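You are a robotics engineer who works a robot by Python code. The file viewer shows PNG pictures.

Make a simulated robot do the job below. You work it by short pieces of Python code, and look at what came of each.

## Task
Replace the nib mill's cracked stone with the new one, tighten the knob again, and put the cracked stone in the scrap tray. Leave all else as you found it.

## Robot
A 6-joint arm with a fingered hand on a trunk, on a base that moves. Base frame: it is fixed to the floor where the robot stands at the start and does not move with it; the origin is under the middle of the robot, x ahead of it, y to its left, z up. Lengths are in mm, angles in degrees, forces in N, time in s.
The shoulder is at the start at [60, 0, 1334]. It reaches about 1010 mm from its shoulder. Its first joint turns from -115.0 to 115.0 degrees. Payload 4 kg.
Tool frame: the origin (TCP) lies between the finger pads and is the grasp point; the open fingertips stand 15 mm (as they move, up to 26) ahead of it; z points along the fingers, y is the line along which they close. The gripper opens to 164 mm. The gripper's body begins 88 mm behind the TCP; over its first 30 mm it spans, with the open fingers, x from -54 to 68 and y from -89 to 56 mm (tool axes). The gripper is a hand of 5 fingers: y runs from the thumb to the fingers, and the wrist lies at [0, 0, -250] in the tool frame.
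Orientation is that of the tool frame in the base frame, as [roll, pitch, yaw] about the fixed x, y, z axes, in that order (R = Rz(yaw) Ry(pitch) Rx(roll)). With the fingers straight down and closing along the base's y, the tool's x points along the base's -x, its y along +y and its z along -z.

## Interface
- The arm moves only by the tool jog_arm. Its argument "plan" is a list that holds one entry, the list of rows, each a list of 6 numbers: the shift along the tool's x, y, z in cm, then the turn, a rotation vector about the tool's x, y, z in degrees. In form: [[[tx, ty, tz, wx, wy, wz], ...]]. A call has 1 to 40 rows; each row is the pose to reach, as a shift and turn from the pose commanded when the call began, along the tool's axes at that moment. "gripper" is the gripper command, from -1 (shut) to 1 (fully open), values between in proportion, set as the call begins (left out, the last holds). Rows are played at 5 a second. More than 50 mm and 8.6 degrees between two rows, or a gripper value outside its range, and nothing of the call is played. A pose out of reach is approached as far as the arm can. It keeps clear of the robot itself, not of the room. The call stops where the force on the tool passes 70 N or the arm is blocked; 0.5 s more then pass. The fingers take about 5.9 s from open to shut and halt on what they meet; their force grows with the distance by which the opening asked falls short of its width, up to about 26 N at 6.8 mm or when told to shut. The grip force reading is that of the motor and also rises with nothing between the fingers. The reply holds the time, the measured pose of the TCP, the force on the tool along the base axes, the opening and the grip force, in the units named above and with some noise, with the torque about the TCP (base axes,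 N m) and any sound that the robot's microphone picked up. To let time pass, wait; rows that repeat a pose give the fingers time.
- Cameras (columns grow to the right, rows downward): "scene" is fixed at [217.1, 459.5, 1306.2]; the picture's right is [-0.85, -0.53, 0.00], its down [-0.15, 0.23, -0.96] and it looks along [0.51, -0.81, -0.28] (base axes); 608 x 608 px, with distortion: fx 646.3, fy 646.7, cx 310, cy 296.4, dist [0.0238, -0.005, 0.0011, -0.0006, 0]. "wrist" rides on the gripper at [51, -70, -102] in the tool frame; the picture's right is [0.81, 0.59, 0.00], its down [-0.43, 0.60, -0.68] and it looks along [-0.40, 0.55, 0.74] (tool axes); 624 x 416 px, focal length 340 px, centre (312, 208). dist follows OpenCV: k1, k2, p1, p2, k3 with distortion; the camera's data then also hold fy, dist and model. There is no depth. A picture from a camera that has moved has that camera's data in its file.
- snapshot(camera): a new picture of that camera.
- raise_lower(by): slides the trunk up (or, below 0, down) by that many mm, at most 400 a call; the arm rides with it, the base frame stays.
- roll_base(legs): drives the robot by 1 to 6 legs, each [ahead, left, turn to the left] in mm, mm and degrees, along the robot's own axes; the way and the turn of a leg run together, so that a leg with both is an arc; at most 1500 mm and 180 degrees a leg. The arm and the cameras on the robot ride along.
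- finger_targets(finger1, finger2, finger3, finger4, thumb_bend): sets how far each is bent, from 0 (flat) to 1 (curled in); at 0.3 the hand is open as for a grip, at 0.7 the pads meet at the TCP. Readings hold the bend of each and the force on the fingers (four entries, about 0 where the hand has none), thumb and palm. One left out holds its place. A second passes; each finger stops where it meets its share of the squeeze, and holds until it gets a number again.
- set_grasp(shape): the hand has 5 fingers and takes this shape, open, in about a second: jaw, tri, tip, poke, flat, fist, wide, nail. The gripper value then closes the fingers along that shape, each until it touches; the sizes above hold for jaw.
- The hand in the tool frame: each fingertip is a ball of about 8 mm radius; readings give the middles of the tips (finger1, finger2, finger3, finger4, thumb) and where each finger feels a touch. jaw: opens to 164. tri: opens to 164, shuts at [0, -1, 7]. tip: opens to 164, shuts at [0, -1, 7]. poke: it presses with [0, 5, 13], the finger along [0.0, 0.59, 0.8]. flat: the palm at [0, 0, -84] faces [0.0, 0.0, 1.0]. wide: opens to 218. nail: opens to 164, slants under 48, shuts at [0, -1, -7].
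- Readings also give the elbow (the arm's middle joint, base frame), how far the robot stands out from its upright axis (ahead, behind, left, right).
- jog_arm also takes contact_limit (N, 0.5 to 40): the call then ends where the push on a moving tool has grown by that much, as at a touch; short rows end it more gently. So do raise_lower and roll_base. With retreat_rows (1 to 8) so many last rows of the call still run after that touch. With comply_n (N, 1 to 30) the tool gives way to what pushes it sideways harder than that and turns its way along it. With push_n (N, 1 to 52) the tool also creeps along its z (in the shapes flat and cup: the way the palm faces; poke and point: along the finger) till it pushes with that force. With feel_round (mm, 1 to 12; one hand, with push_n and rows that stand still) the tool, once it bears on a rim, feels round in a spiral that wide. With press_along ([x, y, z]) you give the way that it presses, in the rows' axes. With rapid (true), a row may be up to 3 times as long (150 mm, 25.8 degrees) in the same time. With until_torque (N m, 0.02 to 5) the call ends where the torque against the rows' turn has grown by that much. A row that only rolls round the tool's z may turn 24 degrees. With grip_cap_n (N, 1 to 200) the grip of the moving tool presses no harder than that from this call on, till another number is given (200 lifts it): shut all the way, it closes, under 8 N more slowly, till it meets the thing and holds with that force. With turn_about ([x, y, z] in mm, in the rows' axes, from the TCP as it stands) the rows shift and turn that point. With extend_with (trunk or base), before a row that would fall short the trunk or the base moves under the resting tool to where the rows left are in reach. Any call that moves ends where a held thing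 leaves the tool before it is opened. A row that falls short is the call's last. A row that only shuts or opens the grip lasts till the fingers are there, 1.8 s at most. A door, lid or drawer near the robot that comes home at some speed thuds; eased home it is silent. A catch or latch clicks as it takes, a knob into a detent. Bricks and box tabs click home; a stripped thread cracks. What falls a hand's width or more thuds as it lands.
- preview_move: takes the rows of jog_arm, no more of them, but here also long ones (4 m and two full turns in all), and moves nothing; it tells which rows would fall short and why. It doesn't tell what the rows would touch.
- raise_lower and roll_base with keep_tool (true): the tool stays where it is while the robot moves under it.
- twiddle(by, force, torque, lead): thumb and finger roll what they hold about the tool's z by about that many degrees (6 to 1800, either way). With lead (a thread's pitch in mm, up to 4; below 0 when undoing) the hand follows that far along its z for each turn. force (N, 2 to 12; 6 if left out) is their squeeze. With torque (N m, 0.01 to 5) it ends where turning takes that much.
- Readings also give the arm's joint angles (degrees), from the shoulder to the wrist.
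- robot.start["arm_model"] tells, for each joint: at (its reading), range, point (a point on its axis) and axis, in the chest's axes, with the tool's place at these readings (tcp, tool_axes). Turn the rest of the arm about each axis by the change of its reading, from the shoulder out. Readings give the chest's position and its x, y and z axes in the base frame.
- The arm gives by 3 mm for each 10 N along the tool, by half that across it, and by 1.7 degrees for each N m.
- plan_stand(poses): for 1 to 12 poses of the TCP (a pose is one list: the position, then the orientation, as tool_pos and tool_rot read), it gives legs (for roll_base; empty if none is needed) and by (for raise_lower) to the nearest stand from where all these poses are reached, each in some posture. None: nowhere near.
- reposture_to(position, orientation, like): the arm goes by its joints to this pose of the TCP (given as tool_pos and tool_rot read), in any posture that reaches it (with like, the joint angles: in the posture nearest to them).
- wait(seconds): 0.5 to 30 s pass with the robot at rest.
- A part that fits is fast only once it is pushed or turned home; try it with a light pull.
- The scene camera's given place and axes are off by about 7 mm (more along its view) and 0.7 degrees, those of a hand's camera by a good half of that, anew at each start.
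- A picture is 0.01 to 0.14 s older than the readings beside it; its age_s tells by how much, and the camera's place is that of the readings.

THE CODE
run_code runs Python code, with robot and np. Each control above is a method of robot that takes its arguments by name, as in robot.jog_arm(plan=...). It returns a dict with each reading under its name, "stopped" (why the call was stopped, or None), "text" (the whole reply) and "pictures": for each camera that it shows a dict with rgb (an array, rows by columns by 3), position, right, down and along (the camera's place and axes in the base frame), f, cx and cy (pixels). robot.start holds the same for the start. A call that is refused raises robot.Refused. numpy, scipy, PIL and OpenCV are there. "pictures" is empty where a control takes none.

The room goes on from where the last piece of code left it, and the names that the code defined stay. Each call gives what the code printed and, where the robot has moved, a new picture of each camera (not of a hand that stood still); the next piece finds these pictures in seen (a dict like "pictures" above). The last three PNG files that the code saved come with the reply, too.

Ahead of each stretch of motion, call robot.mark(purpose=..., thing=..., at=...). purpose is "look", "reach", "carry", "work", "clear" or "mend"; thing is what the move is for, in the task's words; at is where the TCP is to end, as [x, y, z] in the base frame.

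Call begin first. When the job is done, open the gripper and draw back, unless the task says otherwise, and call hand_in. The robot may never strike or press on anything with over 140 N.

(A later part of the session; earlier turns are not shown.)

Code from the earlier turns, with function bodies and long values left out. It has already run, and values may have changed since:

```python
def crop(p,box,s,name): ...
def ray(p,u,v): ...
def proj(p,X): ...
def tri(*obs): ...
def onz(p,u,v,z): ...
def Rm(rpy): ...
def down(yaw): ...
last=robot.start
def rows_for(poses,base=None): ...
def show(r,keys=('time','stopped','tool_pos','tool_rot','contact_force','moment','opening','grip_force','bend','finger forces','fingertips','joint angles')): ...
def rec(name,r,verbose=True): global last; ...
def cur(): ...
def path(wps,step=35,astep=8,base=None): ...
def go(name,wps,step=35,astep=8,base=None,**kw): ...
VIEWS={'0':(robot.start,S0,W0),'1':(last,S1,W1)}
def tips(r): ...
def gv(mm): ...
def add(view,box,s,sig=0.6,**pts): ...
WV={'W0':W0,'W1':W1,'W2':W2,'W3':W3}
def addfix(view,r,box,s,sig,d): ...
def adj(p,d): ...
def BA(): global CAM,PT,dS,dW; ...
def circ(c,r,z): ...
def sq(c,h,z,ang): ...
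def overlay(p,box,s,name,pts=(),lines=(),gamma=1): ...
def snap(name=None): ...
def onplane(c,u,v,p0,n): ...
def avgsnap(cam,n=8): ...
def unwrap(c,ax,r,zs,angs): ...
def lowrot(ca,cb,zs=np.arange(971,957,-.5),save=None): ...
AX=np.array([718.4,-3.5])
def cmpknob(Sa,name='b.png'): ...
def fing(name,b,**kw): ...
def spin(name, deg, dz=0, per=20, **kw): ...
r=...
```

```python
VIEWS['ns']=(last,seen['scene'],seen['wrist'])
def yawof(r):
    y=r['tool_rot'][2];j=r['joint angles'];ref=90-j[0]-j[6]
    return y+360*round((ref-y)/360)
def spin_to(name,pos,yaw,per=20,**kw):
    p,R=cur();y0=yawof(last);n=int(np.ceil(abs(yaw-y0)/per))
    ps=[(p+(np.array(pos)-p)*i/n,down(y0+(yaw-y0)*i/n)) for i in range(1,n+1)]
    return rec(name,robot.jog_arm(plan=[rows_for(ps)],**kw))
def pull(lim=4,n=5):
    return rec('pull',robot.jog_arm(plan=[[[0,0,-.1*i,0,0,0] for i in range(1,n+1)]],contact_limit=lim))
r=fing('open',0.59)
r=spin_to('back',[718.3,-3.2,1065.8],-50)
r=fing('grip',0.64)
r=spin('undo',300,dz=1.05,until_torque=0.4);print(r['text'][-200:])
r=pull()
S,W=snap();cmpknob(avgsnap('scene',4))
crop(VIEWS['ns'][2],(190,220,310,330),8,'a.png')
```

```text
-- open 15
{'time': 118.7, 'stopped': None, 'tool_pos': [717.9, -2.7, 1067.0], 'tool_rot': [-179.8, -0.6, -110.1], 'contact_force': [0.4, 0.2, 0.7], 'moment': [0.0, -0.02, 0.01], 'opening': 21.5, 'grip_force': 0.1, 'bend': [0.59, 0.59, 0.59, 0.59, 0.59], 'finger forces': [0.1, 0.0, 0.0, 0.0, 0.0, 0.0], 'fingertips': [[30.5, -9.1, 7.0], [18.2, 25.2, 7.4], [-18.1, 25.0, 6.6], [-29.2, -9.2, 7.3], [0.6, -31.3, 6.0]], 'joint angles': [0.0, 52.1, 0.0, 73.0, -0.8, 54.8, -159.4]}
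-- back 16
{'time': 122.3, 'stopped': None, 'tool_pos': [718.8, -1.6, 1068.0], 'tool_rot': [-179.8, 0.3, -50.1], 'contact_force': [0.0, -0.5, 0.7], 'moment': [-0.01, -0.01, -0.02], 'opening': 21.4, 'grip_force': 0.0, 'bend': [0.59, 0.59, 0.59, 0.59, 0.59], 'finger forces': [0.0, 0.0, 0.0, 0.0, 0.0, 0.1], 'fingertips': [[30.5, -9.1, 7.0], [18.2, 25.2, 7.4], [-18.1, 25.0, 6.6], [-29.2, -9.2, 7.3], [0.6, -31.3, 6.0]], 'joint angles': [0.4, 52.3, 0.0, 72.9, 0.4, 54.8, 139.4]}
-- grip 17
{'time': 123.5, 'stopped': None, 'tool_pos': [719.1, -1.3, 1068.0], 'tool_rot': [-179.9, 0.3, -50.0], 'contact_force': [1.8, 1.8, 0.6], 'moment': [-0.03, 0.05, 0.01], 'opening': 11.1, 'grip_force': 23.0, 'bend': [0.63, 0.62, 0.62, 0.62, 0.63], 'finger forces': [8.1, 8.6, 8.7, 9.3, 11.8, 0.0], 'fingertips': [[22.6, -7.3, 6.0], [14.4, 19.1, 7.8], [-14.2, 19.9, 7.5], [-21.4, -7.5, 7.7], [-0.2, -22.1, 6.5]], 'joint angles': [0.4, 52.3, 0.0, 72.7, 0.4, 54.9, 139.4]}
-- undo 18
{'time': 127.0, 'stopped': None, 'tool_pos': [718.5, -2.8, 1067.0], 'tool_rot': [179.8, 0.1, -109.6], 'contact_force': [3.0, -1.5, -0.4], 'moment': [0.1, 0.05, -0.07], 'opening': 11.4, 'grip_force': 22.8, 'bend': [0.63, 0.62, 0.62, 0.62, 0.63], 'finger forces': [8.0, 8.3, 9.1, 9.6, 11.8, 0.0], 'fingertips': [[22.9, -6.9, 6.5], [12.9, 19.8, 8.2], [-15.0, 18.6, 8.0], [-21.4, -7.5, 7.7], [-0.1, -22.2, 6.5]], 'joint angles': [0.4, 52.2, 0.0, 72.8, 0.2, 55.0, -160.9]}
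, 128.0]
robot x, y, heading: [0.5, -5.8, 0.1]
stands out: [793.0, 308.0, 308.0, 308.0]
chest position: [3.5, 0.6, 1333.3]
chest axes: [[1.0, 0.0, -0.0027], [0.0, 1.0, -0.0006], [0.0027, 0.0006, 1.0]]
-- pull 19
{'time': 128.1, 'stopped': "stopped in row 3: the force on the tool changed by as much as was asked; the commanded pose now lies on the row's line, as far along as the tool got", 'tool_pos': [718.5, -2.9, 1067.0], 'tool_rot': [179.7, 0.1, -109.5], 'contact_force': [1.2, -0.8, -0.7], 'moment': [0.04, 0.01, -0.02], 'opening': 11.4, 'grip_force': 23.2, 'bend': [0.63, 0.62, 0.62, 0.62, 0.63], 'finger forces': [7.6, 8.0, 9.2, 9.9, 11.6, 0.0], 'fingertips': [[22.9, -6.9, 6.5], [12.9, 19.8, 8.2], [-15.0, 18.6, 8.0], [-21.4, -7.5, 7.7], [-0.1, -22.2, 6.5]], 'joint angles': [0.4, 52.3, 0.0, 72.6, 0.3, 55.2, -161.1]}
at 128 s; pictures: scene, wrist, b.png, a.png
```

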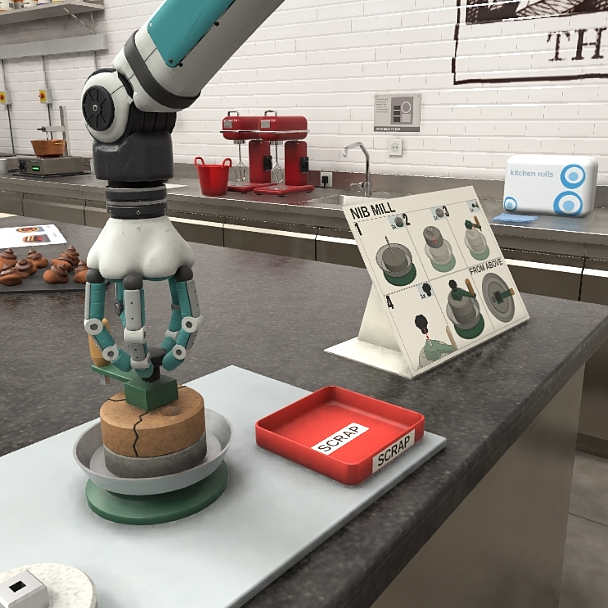

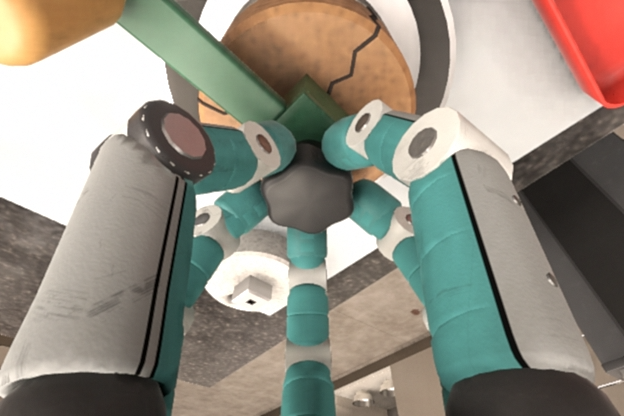

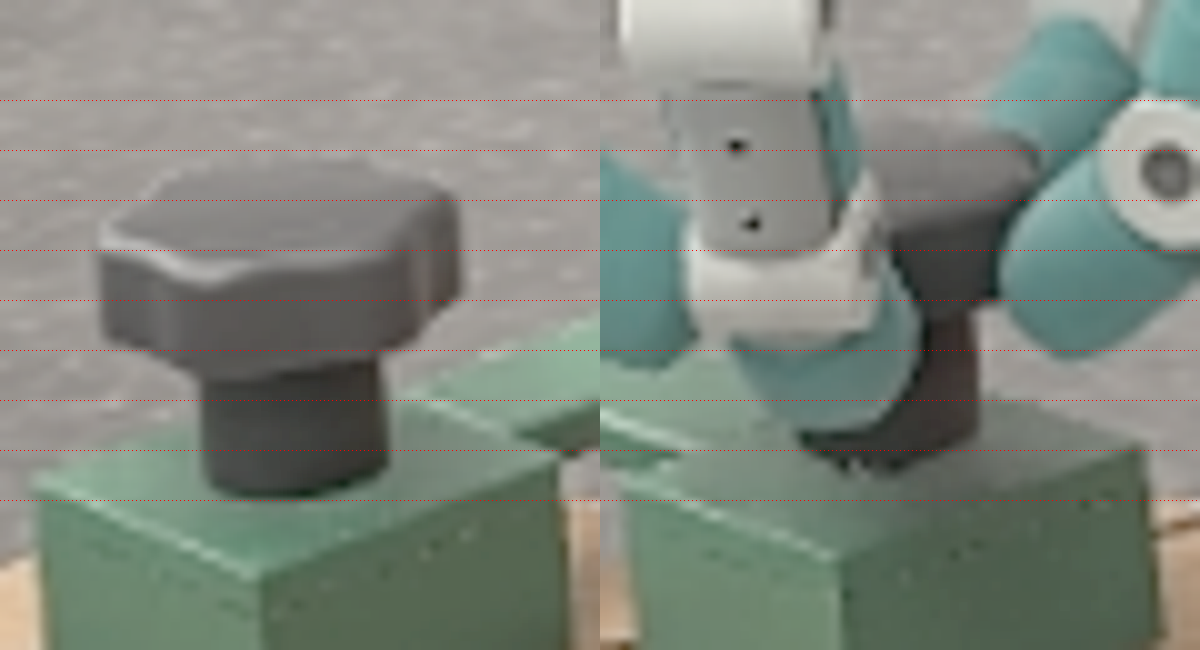

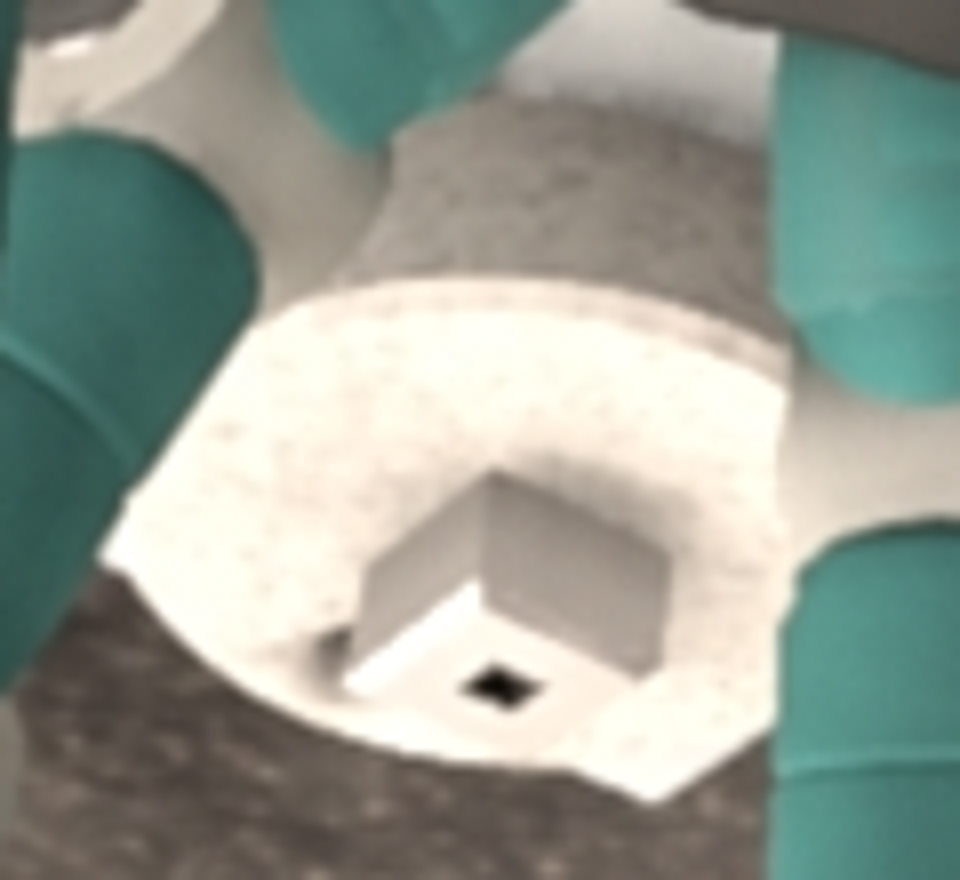

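```python
def show(r,keys=('time','stopped','tool_pos','tool_rot','contact_force','moment','opening','finger forces')):
    print({k:r.get(k) for k in keys},[l for l in r['text'].split('\n') if 'sound' in l or 'heard' in l])
TOT=1280
for k in range(3):
    r=fing('open',0.595,verbose=False)
    r=spin('back',-300)
    r=fing('grip',0.637)
    r=spin('undo',300,dz=1.05,until_torque=0.4);TOT+=300
    if r['stopped']: break
    r=pull()
    if not r['stopped']: print('FREE');break
print(TOT)
S,W=snap();cmpknob(avgsnap('scene',4))
```

```text
-- back 21
{'time': 132.7, 'stopped': None, 'tool_pos': [720.0, -2.5, 1068.6], 'tool_rot': [179.8, 0.1, -50.3], 'contact_force': [-0.1, -0.1, -0.2], 'moment': [-0.01, -0.01, -0.01], 'opening': 21.6, 'finger forces': [0.0, 0.0, 0.0, 0.0, 0.0, 0.1]} []
-- grip 22
{'time': 133.9, 'stopped': None, 'tool_pos': [719.6, -2.5, 1069.1], 'tool_rot': [179.9, 0.1, -50.2], 'contact_force': [0.1, -0.1, 1.6], 'moment': [-0.03, 0.0, -0.02], 'opening': 11.5, 'finger forces': [5.6, 5.6, 6.5, 5.5, 6.4, 0.0]} []
-- undo 23
{'time': 137.3, 'stopped': None, 'tool_pos': [718.0, -2.6, 1069.8], 'tool_rot': [179.8, -0.2, -109.9], 'contact_force': [0.3, 0.0, 1.2], 'moment': [0.0, -0.01, 0.0], 'opening': 13.0, 'finger forces': [1.5, 3.1, 2.6, 1.1, 3.4, 0.0]} []
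-- pull 24
{'time': 138.8, 'stopped': None, 'tool_pos': [719.3, -1.7, 1073.4], 'tool_rot': [179.9, 0.0, -110.2], 'contact_force': [-0.2, -0.4, 0.6], 'moment': [0.02, -0.02, -0.03], 'opening': 13.1, 'finger forces': [1.1, 1.4, 1.6, 1.0, 1.9, 0.0]} []
FREE
1580
at 139 s; pictures: scene, wrist, b.png
```

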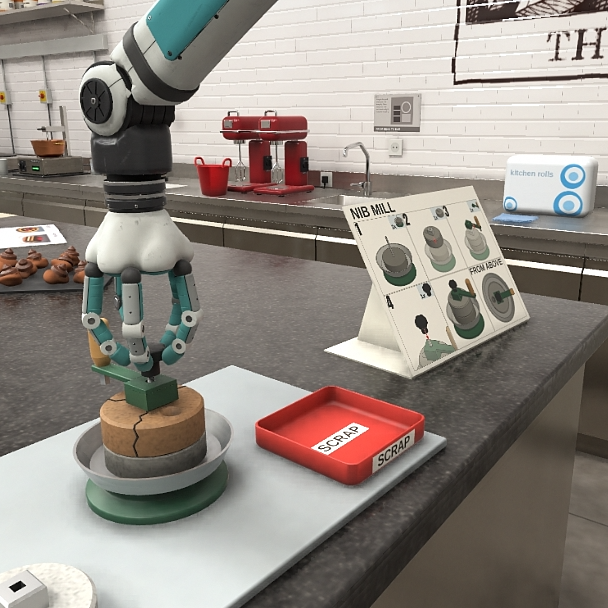

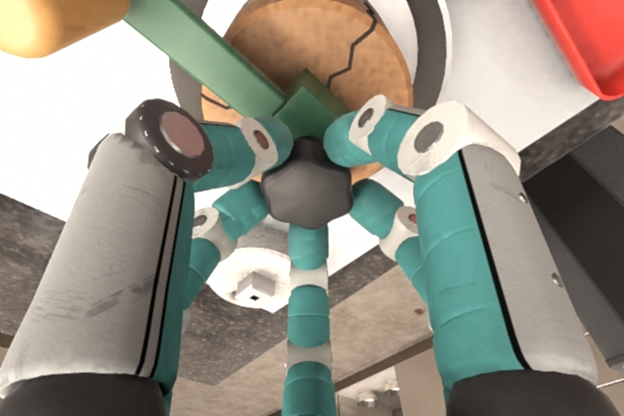

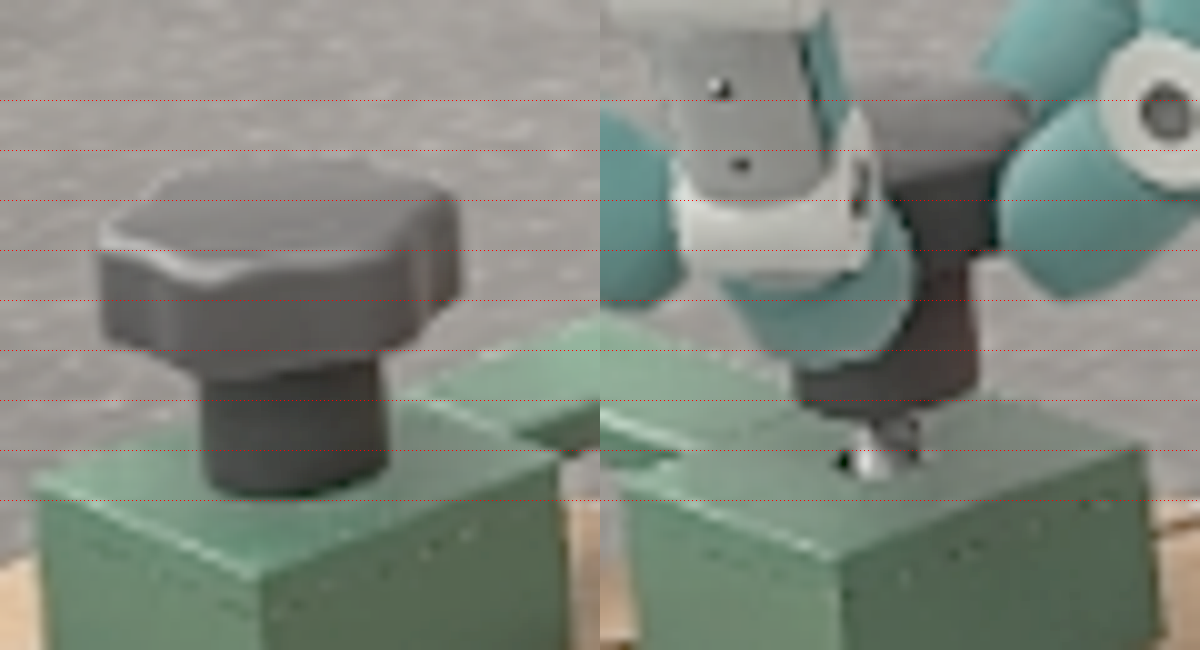

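```python
VIEWS['knobfree']=(last,seen['scene'],seen['wrist'])
KP=np.array([770,-170.])
robot.mark(purpose='carry',thing='knob',at=[770,-170,942])
r=fing('grip',0.641)
r=rec('lift',robot.jog_arm(plan=[[[0,0,-z/10,0,0,0] for z in (3,7,12,19,28,38)]]))
S,W=snap('knobup')
Sa=avgsnap('scene',6)
p,R=cur()
overlay(Sa,(100,290,200,420),8,'a.png',lines=[circ(p,9.5,p[2]-30.3),circ(AX,4,1033.4),circ(AX,4,1045)],gamma=.7)
overlay(W,(220,40,400,250),5,'b.png',lines=[circ(p,18.3,p[2]-2.2),circ(AX,4,1033.4),circ(AX,4,1045)],gamma=.7)
```

```text
-- grip 25
{'time': 139.7, 'stopped': None, 'tool_pos': [719.4, -1.4, 1073.1], 'tool_rot': [179.9, -0.1, -110.2], 'contact_force': [-0.9, -0.1, -1.2], 'moment': [0.02, -0.03, -0.02], 'opening': 10.6, 'finger forces': [9.2, 8.7, 7.8, 6.4, 10.8, 0.0]} []
-- lift 26
{'time': 141.3, 'stopped': None, 'tool_pos': [717.6, -2.2, 1111.4], 'tool_rot': [179.9, -0.1, -110.2], 'contact_force': [-0.4, -0.2, -0.3], 'moment': [-0.02, 0.01, 0.02], 'opening': 10.6, 'finger forces': [9.1, 8.6, 7.7, 6.5, 10.9, 0.0]} []
at 141 s; pictures: scene, wrist, a.png, b.png
```

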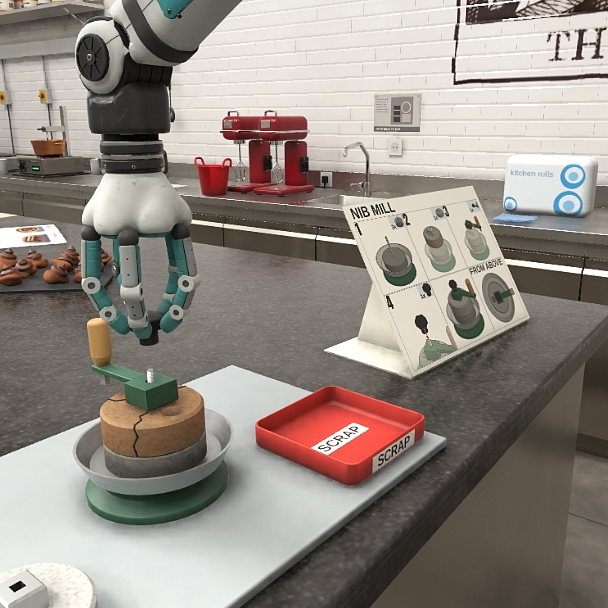

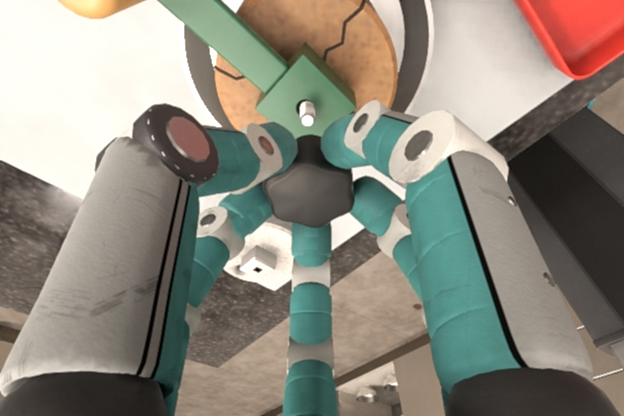

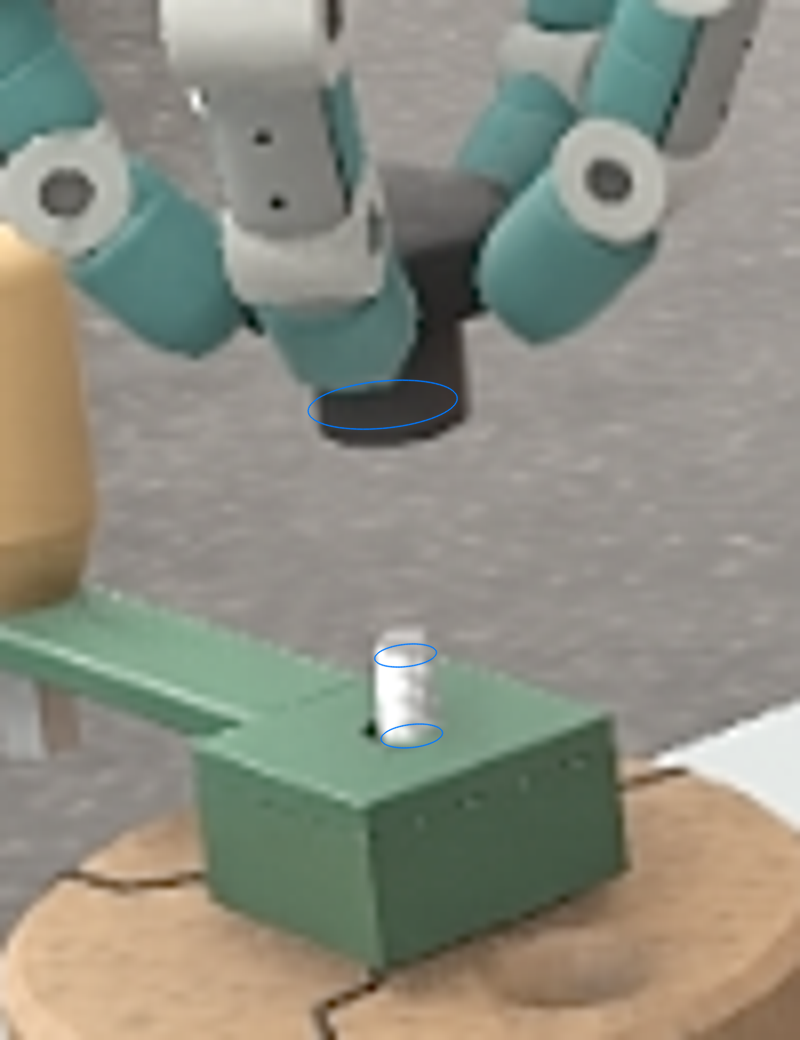

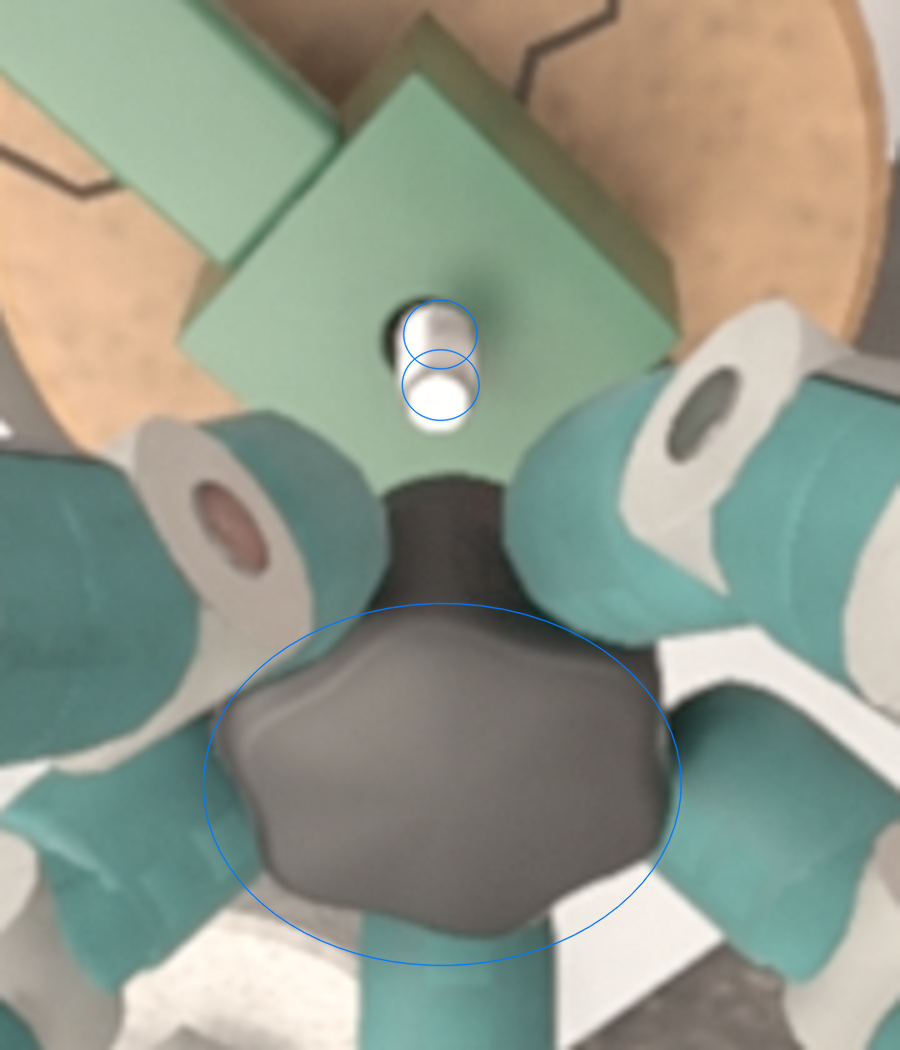

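```python
r=go('toKP',[([745,-110,1105],down(215)),([766,-160,1060],down(185)),([*KP,1000],down(165)),([*KP,954],down(165),20)])
r=go('setknob',[([*KP,939],down(165),1.5)],contact_limit=2.5)
S,W=snap('knobset')
p,R=cur()
overlay(S,(170,320,290,440),8,'a.png',lines=[circ(p,9.5,p[2]-32.5)],gamma=.7)
```

```text
-- toKP 27
{'time': 145.3, 'stopped': None, 'tool_pos': [770.9, -168.1, 954.0], 'tool_rot': [179.8, 0.1, 165.3], 'contact_force': [-0.1, 0.0, -0.4], 'moment': [0.01, -0.01, -0.02], 'opening': 10.5, 'finger forces': [9.2, 8.6, 7.7, 6.5, 10.9, 0.0]} []
-- setknob 28
{'time': 147.9, 'stopped': "stopped in row 10: the force on the tool changed by as much as was asked; the commanded pose now lies on the row's line, as far along as the tool got", 'tool_pos': [772.4, -169.5, 943.0], 'tool_rot': [179.8, 0.1, 164.8], 'contact_force': [0.5, -0.2, 1.6], 'moment': [0.01, 0.02, -0.04], 'opening': 10.5, 'finger forces': [9.2, 8.7, 8.0, 6.6, 11.2, 0.1]} []
at 148 s; pictures: scene, wrist, a.png
```

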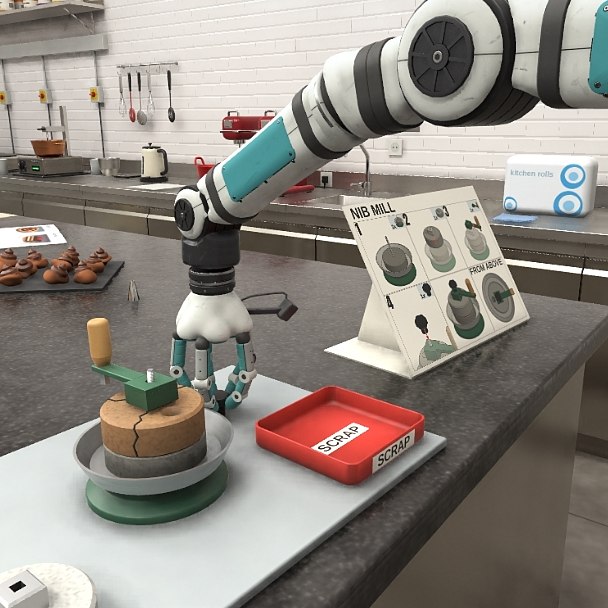

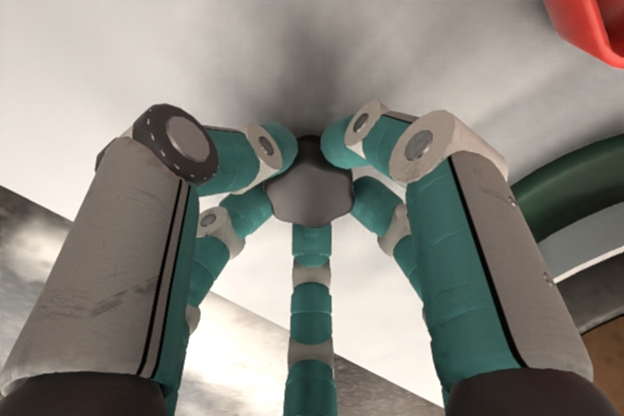

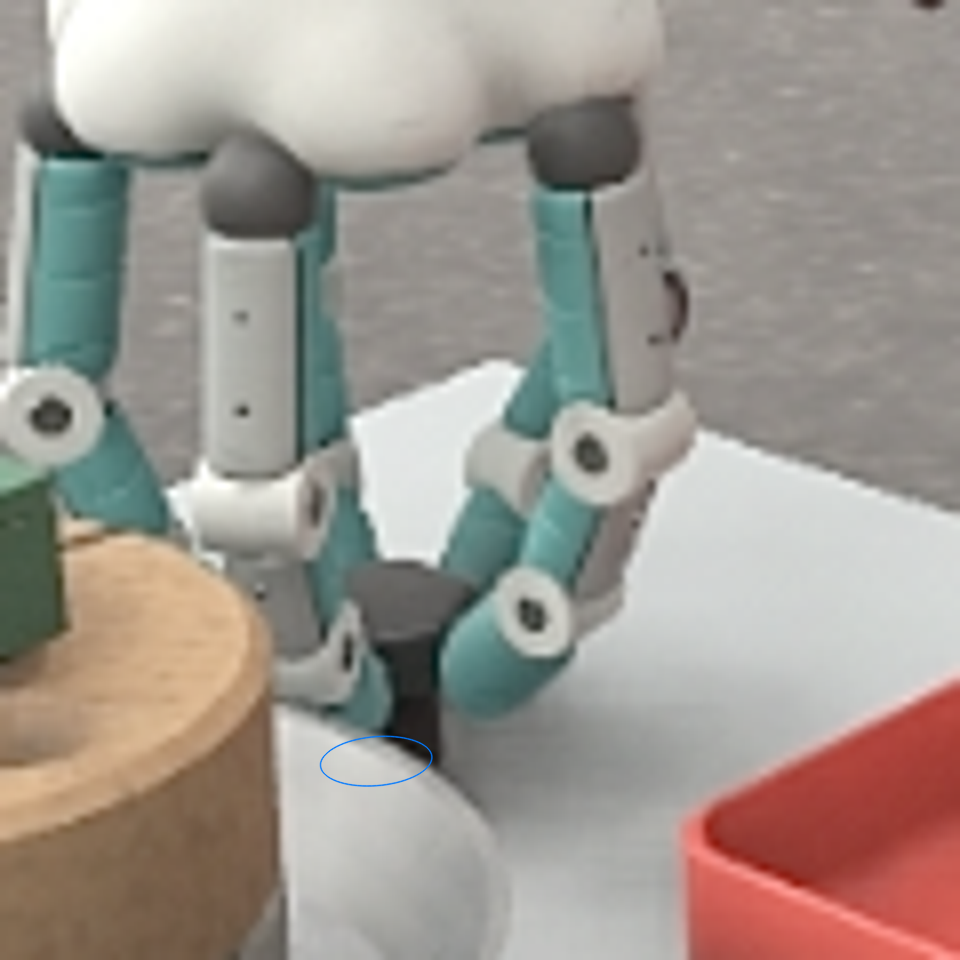

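```python
KNOBPOSE=cur()
robot.mark(purpose='clear',thing='knob',at=[772,-169.5,1000])
r=fing('open',[0.55,0.53,0.53,0.55,0.56])
r=go('up',[([772,-169.5,965],down(165),11),([772,-169.5,1005],down(165),20)])
S,W=snap('knobleft')
overlay(S,(170,340,290,440),8,'a.png',lines=[circ(KNOBPOSE[0],18.3,939)],gamma=.7)
overlay(W,(220,20,400,200),5,'b.png',lines=[circ(KNOBPOSE[0],18.3,939)],gamma=.7)
Wk=adj(VIEWS['knobup'][2],dW)
Q=np.array([onz(Wk,220+u/5,40+v/5,1033.3) for u,v in [(179,345),(416,72),(682,337)]]);print(Q,(Q[0]+Q[2])/2,np.degrees(np.arctan2(*(Q[0]-Q[1])[1::-1])),np.degrees(np.arctan2(*(Q[2]-Q[1])[1::-1])))
print('spindle',tri((Wk,220+439/5,40+402/5),(Sa,100+403/8,290+638/8)))
robot.mark(purpose='reach',thing='crank',at=[719.5,-3.3,1030])
r=go('tocrank',[([760,-140,1075],down(140)),([735,-60,1110],down(100)),([719.5,-3.3,1095],down(79.5))])
S,W=snap('overcrank')
overlay(W,(220,40,420,250),5,'c.png',lines=[sq([719.5,-3.3],19.5,1033.3,79.5),circ(AX,3,1047.5)],gamma=.9)
```

```text
-- open 29
{'time': 149.1, 'stopped': None, 'tool_pos': [772.5, -169.4, 942.7], 'tool_rot': [179.8, 0.1, 164.8], 'contact_force': [0.7, 0.4, -0.4], 'moment': [0.0, -0.01, 0.0], 'opening': 29.5, 'finger forces': [0.0, 0.0, 0.0, 0.2, 0.0, 0.1]} []
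-- up 30
{'time': 150.6, 'stopped': None, 'tool_pos': [771.4, -170.8, 1005.8], 'tool_rot': [-179.8, -0.2, 164.9], 'contact_force': [0.7, -0.3, 0.2], 'moment': [0.01, 0.03, 0.01], 'opening': 29.3, 'finger forces': [0.0, 0.0, 0.0, 0.0, 0.0, 0.0]} []
[[ 741.5   13.4 1033.3]
 [ 735.5  -25.1 1033.3]
 [ 696.1  -17.9 1033.3]] [ 718.8    -2.25 1033.3 ] 81.14204123637165 169.64397375072997
spindle (array([ 718.2,   -3. , 1047.6]), [0.1, 0.1])
-- tocrank 31
{'time': 153.5, 'stopped': None, 'tool_pos': [718.0, -1.7, 1094.9], 'tool_rot': [179.9, 0.1, 79.4], 'contact_force': [0.2, 0.2, -0.6], 'moment': [0.02, 0.02, 0.04], 'opening': 29.3, 'finger forces': [0.0, 0.0, 0.0, 0.1, 0.0, 0.0]} []
at 153 s; pictures: scene, wrist, a.png, b.png, c.png
```

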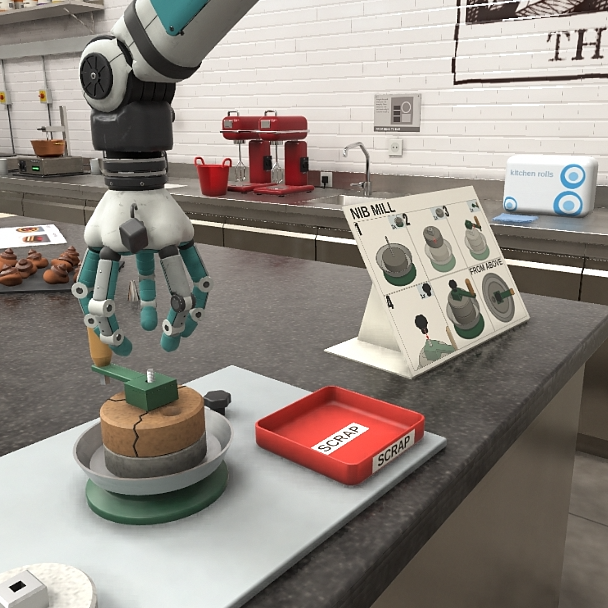

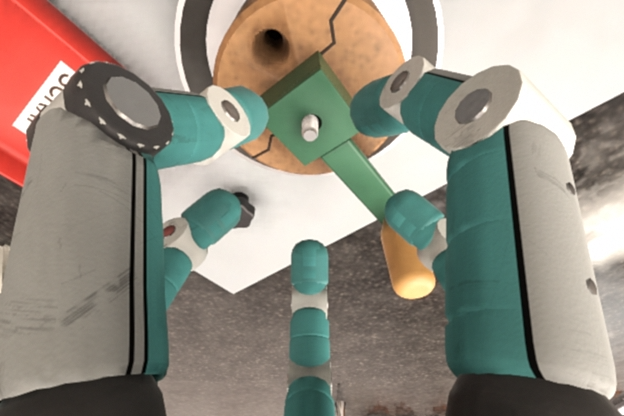

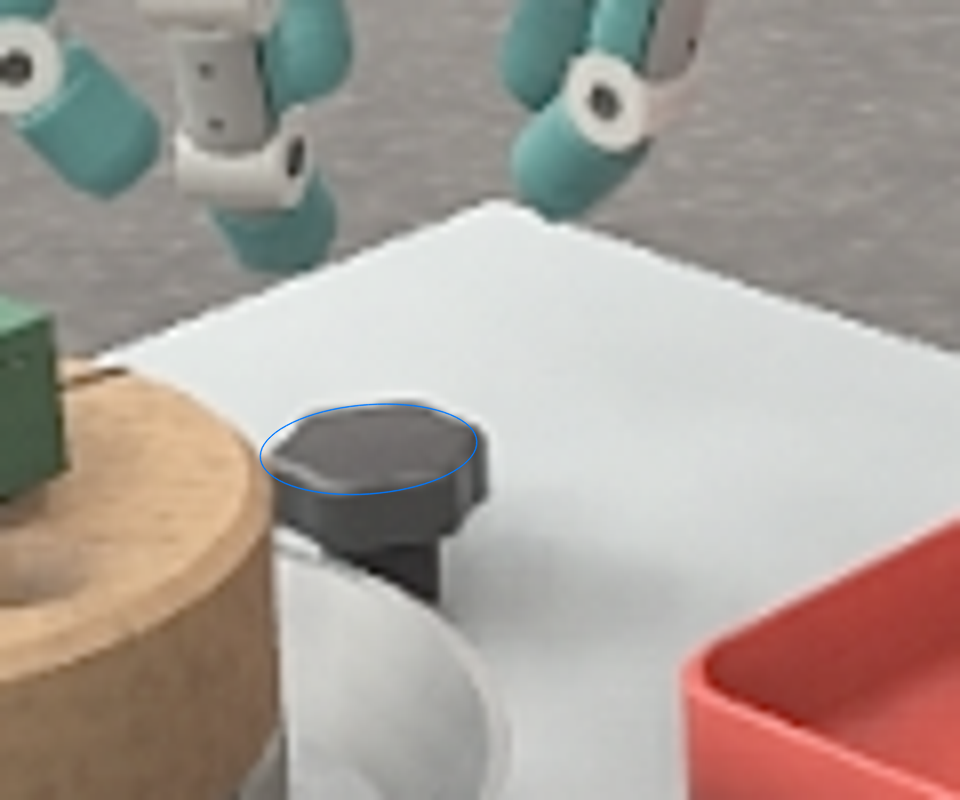

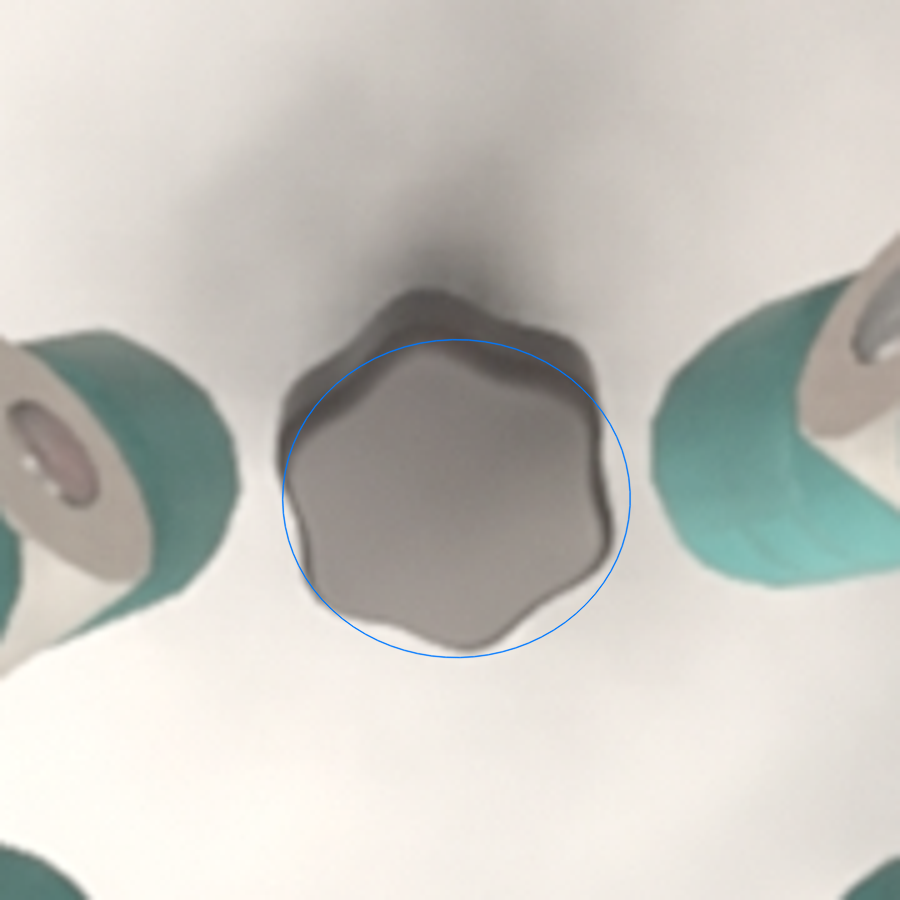

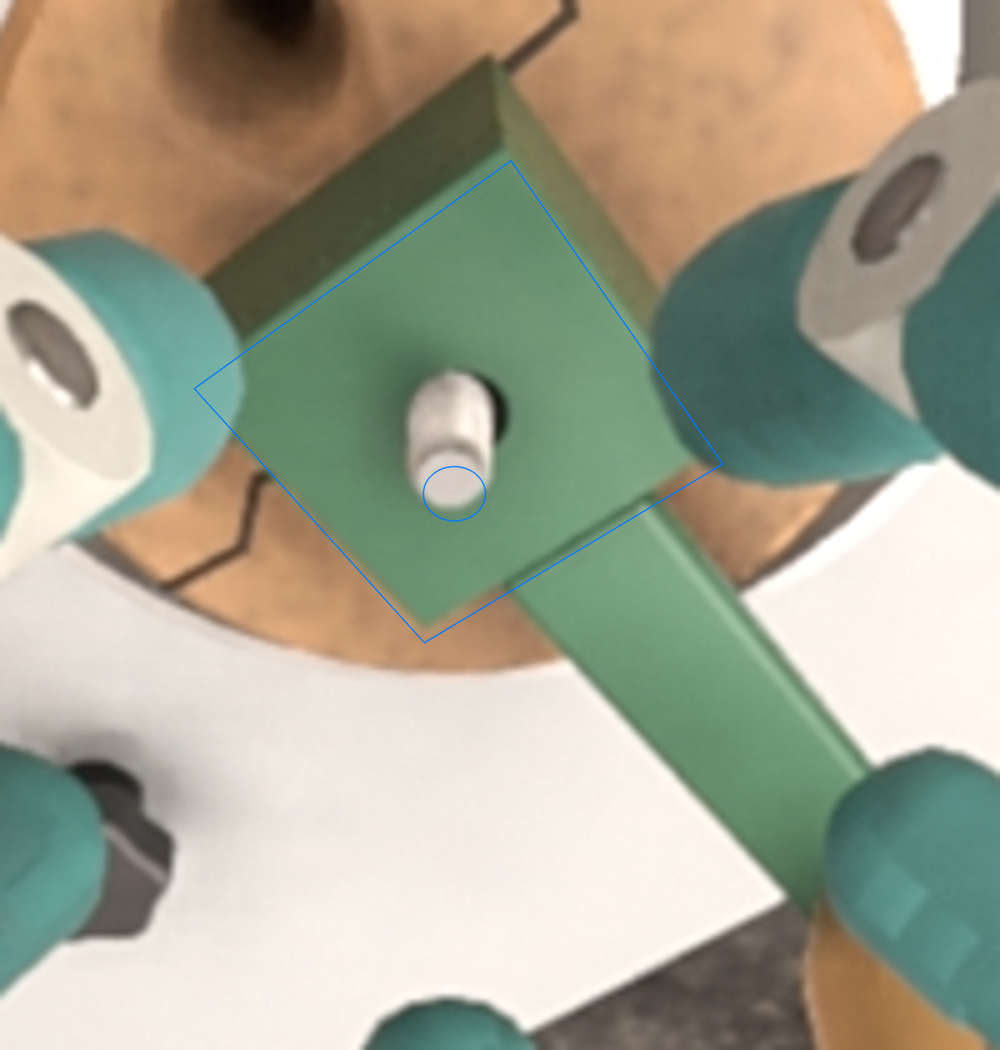

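```python
WV['W5']=VIEWS['knobup'][2];WV['W6']=VIEWS['overcrank'][2];WV['W7']=VIEWS['ns'][2];WV['W8']=VIEWS['knobleft'][2]
add('W5',(220,40),5,hD=(179,345),hB=(416,72),hA=(682,337),sp=(439,402))
add('W6',(220,40),5,hC=(504,147),hB=(426,627),sp=(451,482),hCb=(490,54))
add('S',(100,290),8,hD=(193,745),hC=(366,808),hA=(612,715),sp=(403,638),hCb=(380,970))
add('W7',(190,220),8,hole=(501,686))
add('W6',(0,0),1,sig=1,Bd2=(234,294))
add('W8',(220,20),5,kn=(447,495));add('S',(170,340),8,kn=(376,447))
BA()
```

```text
dS [-10.89  -8.19  11.3    0.14   0.32   0.47] dW [ 1.25 -1.8   5.26  0.35  0.28  0.19] sd [0.47 0.71 1.   0.1  0.1  0.13] rms 0.49
Ab [ 701.4   18.4 1012.2] [0.4 0.4 1. ]
At [ 701.7   18.3 1032.9] [0.4 0.4 0.9]
Bb [ 696.   -20.3 1011.9] [0.5 0.5 1. ]
Bd1 [ 478.9 -269.8  909.5] [0.9 0.9 1.2]
Bd2 [ 874.1 -331.4  907.3] [2.9 3.9 3.5]
Bt [ 695.4  -20.2 1034.1] [0.5 0.5 1. ]
Cb [ 740.1   13.  1012. ] [0.4 0.5 1.1]
Ct [ 740.3   12.7 1032.9] [0.4 0.4 1. ]
Dt [ 734.2  -25.9 1033.4] [0.4 0.5 1. ]
L1 [ 609.6 -148.4  915.7] [0.5 0.6 1.1]
L2 [ 583.6 -144.4  915.8] [0.6 0.6 1.2]
L3 [ 596.1 -238.2  915.4] [0.6 0.7 1.1]
L4 [ 570.2 -234.3  916. ] [0.6 0.7 1.1]
hA [ 696.5  -18.6 1035.5] [0.5 0.5 1. ]
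hB [ 734.9  -24.9 1032.2] [0.4 0.4 1.2]
hC [ 702.3   20.5 1035.8] [0.5 0.6 1.1]
hCb [ 701.2   20.6 1013.4] [0.6 0.6 1.2]
hD [ 741.2   13.4 1033.3] [0.5 0.5 1. ]
hole [640.  219.2 967.8] [0.9 0.8 1.1]
k1 [ 693.3   -7.3 1009.2] [0.5 0.5 1. ]
k2 [ 685.4   -2.9 1009.1] [0.4 0.4 0.9]
k3 [ 676.4   -8.1 1008.8] [0.4 0.4 0.9]
kb [663.5  -5.8 975.1] [0.7 0.6 1. ]
kn [ 771.9 -170.9  938.6] [0.7 0.6 1.5]
m1 [ 747.7    9.1 1009.8] [0.6 0.9 3. ]
n1 [ 735.9  -41.3 1009.3] [0.4 0.6 1.2]
sp [ 717.8   -2.8 1047.5] [0.4 0.4 1. ]
big ('S', array([ 594.31313608,   44.94484679, 1151.78376657])) [3.3 0.1]
[[-0.14  0.07  0.03 -0.01 -0.05 -0.01]
 [ 0.02 -0.11  0.04  0.04  0.    0.01]
 [-0.26 -0.11  0.09  0.06 -0.06  0.02]
 [ 0.03  0.1  -0.14 -0.04  0.03 -0.02]
 [ 0.16 -0.12  0.01  0.01  0.07 -0.01]
 [ 0.08  0.06 -0.   -0.01  0.01  0.01]
 [ 0.1   0.09  0.01 -0.02  0.01  0.01]
 [-0.    0.01 -0.   -0.   -0.   -0.  ]
 [ 0.   -0.01 -0.    0.    0.    0.  ]]
at 153 s; pictures: none, as the robot has not moved
```

```python
AX=np.array([717.9,-2.9])
r=go('atcrank',[([718.3,-2.4,1055],down(80.3),14),([718.3,-2.4,1030],down(80.3),7)],contact_limit=5)
if not r['stopped']:
    r=fing('grip',[0.62,0.595,0.595,0.62,0.628]);print(r['text'])
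S,W=snap('crankgrip')
crop(S,(70,300,230,450),6,'a.png')
```

```text
-- atcrank 32
{'time': 156.7, 'stopped': None, 'tool_pos': [718.0, -4.1, 1029.3], 'tool_rot': [-179.9, 0.2, 80.8], 'contact_force': [-0.3, -0.4, 0.7], 'moment': [0.03, -0.01, -0.01], 'opening': 29.3, 'finger forces': [0.1, 0.0, 0.0, 0.1, 0.0, 0.0]} []
-- grip 33
{'time': 158.4, 'stopped': None, 'tool_pos': [718.0, -3.9, 1029.3], 'tool_rot': [-179.8, 0.2, 80.8], 'contact_force': [-1.5, 3.8, -0.1], 'moment': [0.02, 0.05, 0.01], 'opening': 16.4, 'finger forces': [8.6, 6.7, 6.3, 5.8, 10.8, 0.0]} []
time: 158.4
tool_pos: [718.0, -3.9, 1029.3]
tool_rot: [-179.8, 0.2, 80.8]
contact_force: [-1.5, 3.8, -0.1]
mean force: [-0.42, 0.86, 0.18]
moment: [0.02, 0.05, 0.01]
opening: 16.4
grip_force: 19.8
shape: fingers
bend: [0.6, 0.58, 0.59, 0.61, 0.62]
finger forces: [8.6, 6.7, 6.3, 5.8, 10.8, 0.0]
fingertips: [[25.9, -8.6, 7.3], [18.0, 26.3, 7.3], [-18.0, 25.5, 8.0], [-25.8, -7.8, 6.6], [-0.2, -25.5, 7.1]]
touch: [[21.9, -7.8, 8.3], [18.3, 20.4, 6.3], [-17.4, 20.4, 5.7], [-19.1, -8.1, 7.0], [0.0, -19.9, 8.0]]
joint angles: [0.3, 56.0, 0.0, 72.0, -0.1, 52.1, 9.0]
elbow: [373.7, -2.5, 1497.2]
trunk travel left (down, up): [-862.0, 128.0]
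robot x, y, heading: [0.4, -5.8, 0.1]
stands out: [787.0, 308.0, 308.0, 308.0]
chest position: [2.3, 1.5, 1333.7]
chest axes: [[1.0, 0.0001, -0.0022], [-0.0002, 1.0, -0.0012], [0.0022, 0.0012, 1.0]]
at 158 s; pictures: scene, wrist, a.png
```

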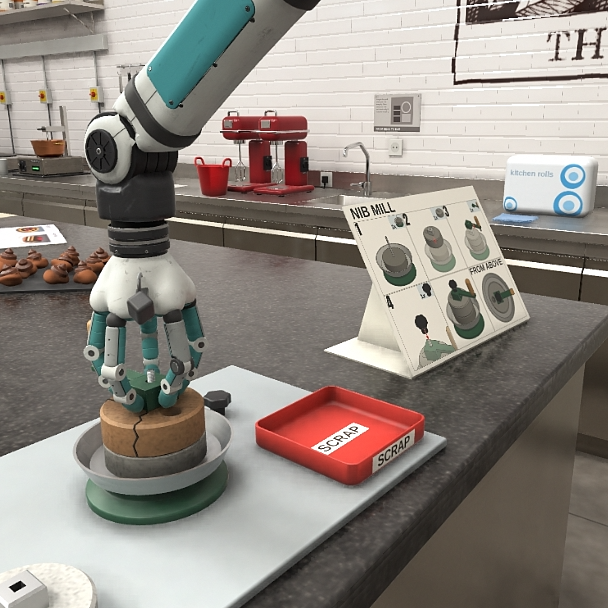

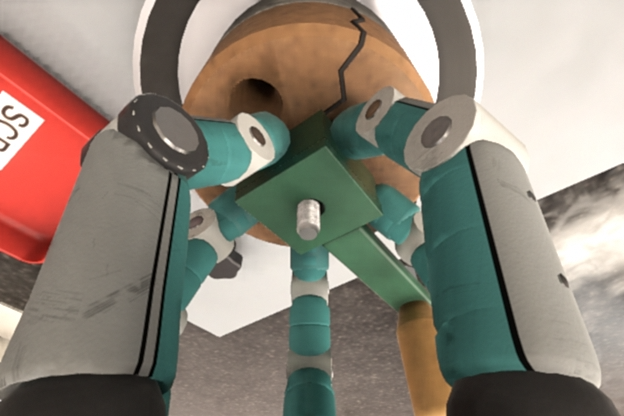

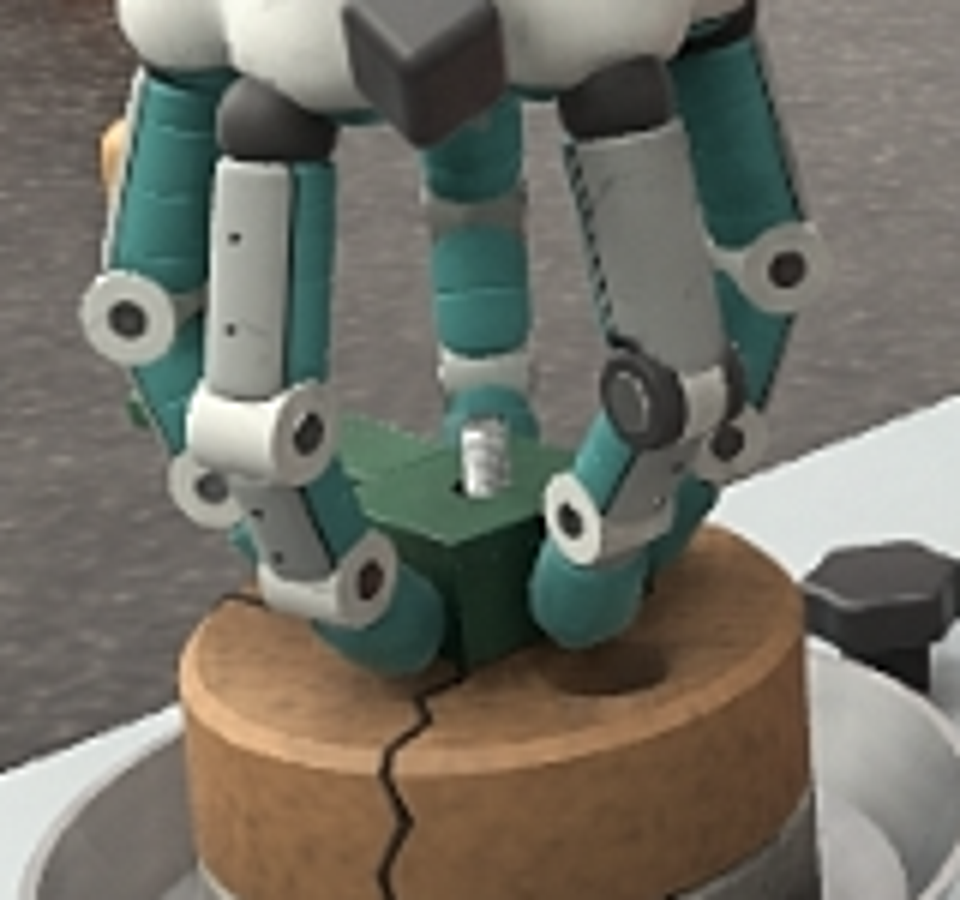

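```python
def rel(name,ds,**kw):
    R=cur()[1]
    rows=[[*(R.inv().apply(d)/10).tolist(),0,0,0] for d in np.array(ds,float)]
    return rec(name,robot.jog_arm(plan=[rows],**kw))
CP=np.array([572,85.])
robot.mark(purpose='carry',thing='crank',at=[572,85,929])
r=rel('liftcrank',[[-.3,1,z] for z in (1,3,6,10,14,19,24,29,34,39,44,49,54,59)],contact_limit=12)
S,W=snap('crankup')
crop(avgsnap('scene',4),(60,250,240,450),5,'a.png');crop(W,(200,60,460,330),4,'b.png')
```

```text
-- liftcrank 34
{'time': 161.7, 'stopped': None, 'tool_pos': [717.1, -4.7, 1087.5], 'tool_rot': [-179.8, -0.1, 80.7], 'contact_force': [0.1, 0.6, -1.7], 'moment': [0.05, 0.11, 0.03], 'opening': 16.7, 'finger forces': [7.2, 6.5, 6.6, 7.2, 9.7, 0.1]} []
at 162 s; pictures: scene, wrist, a.png, b.png
```

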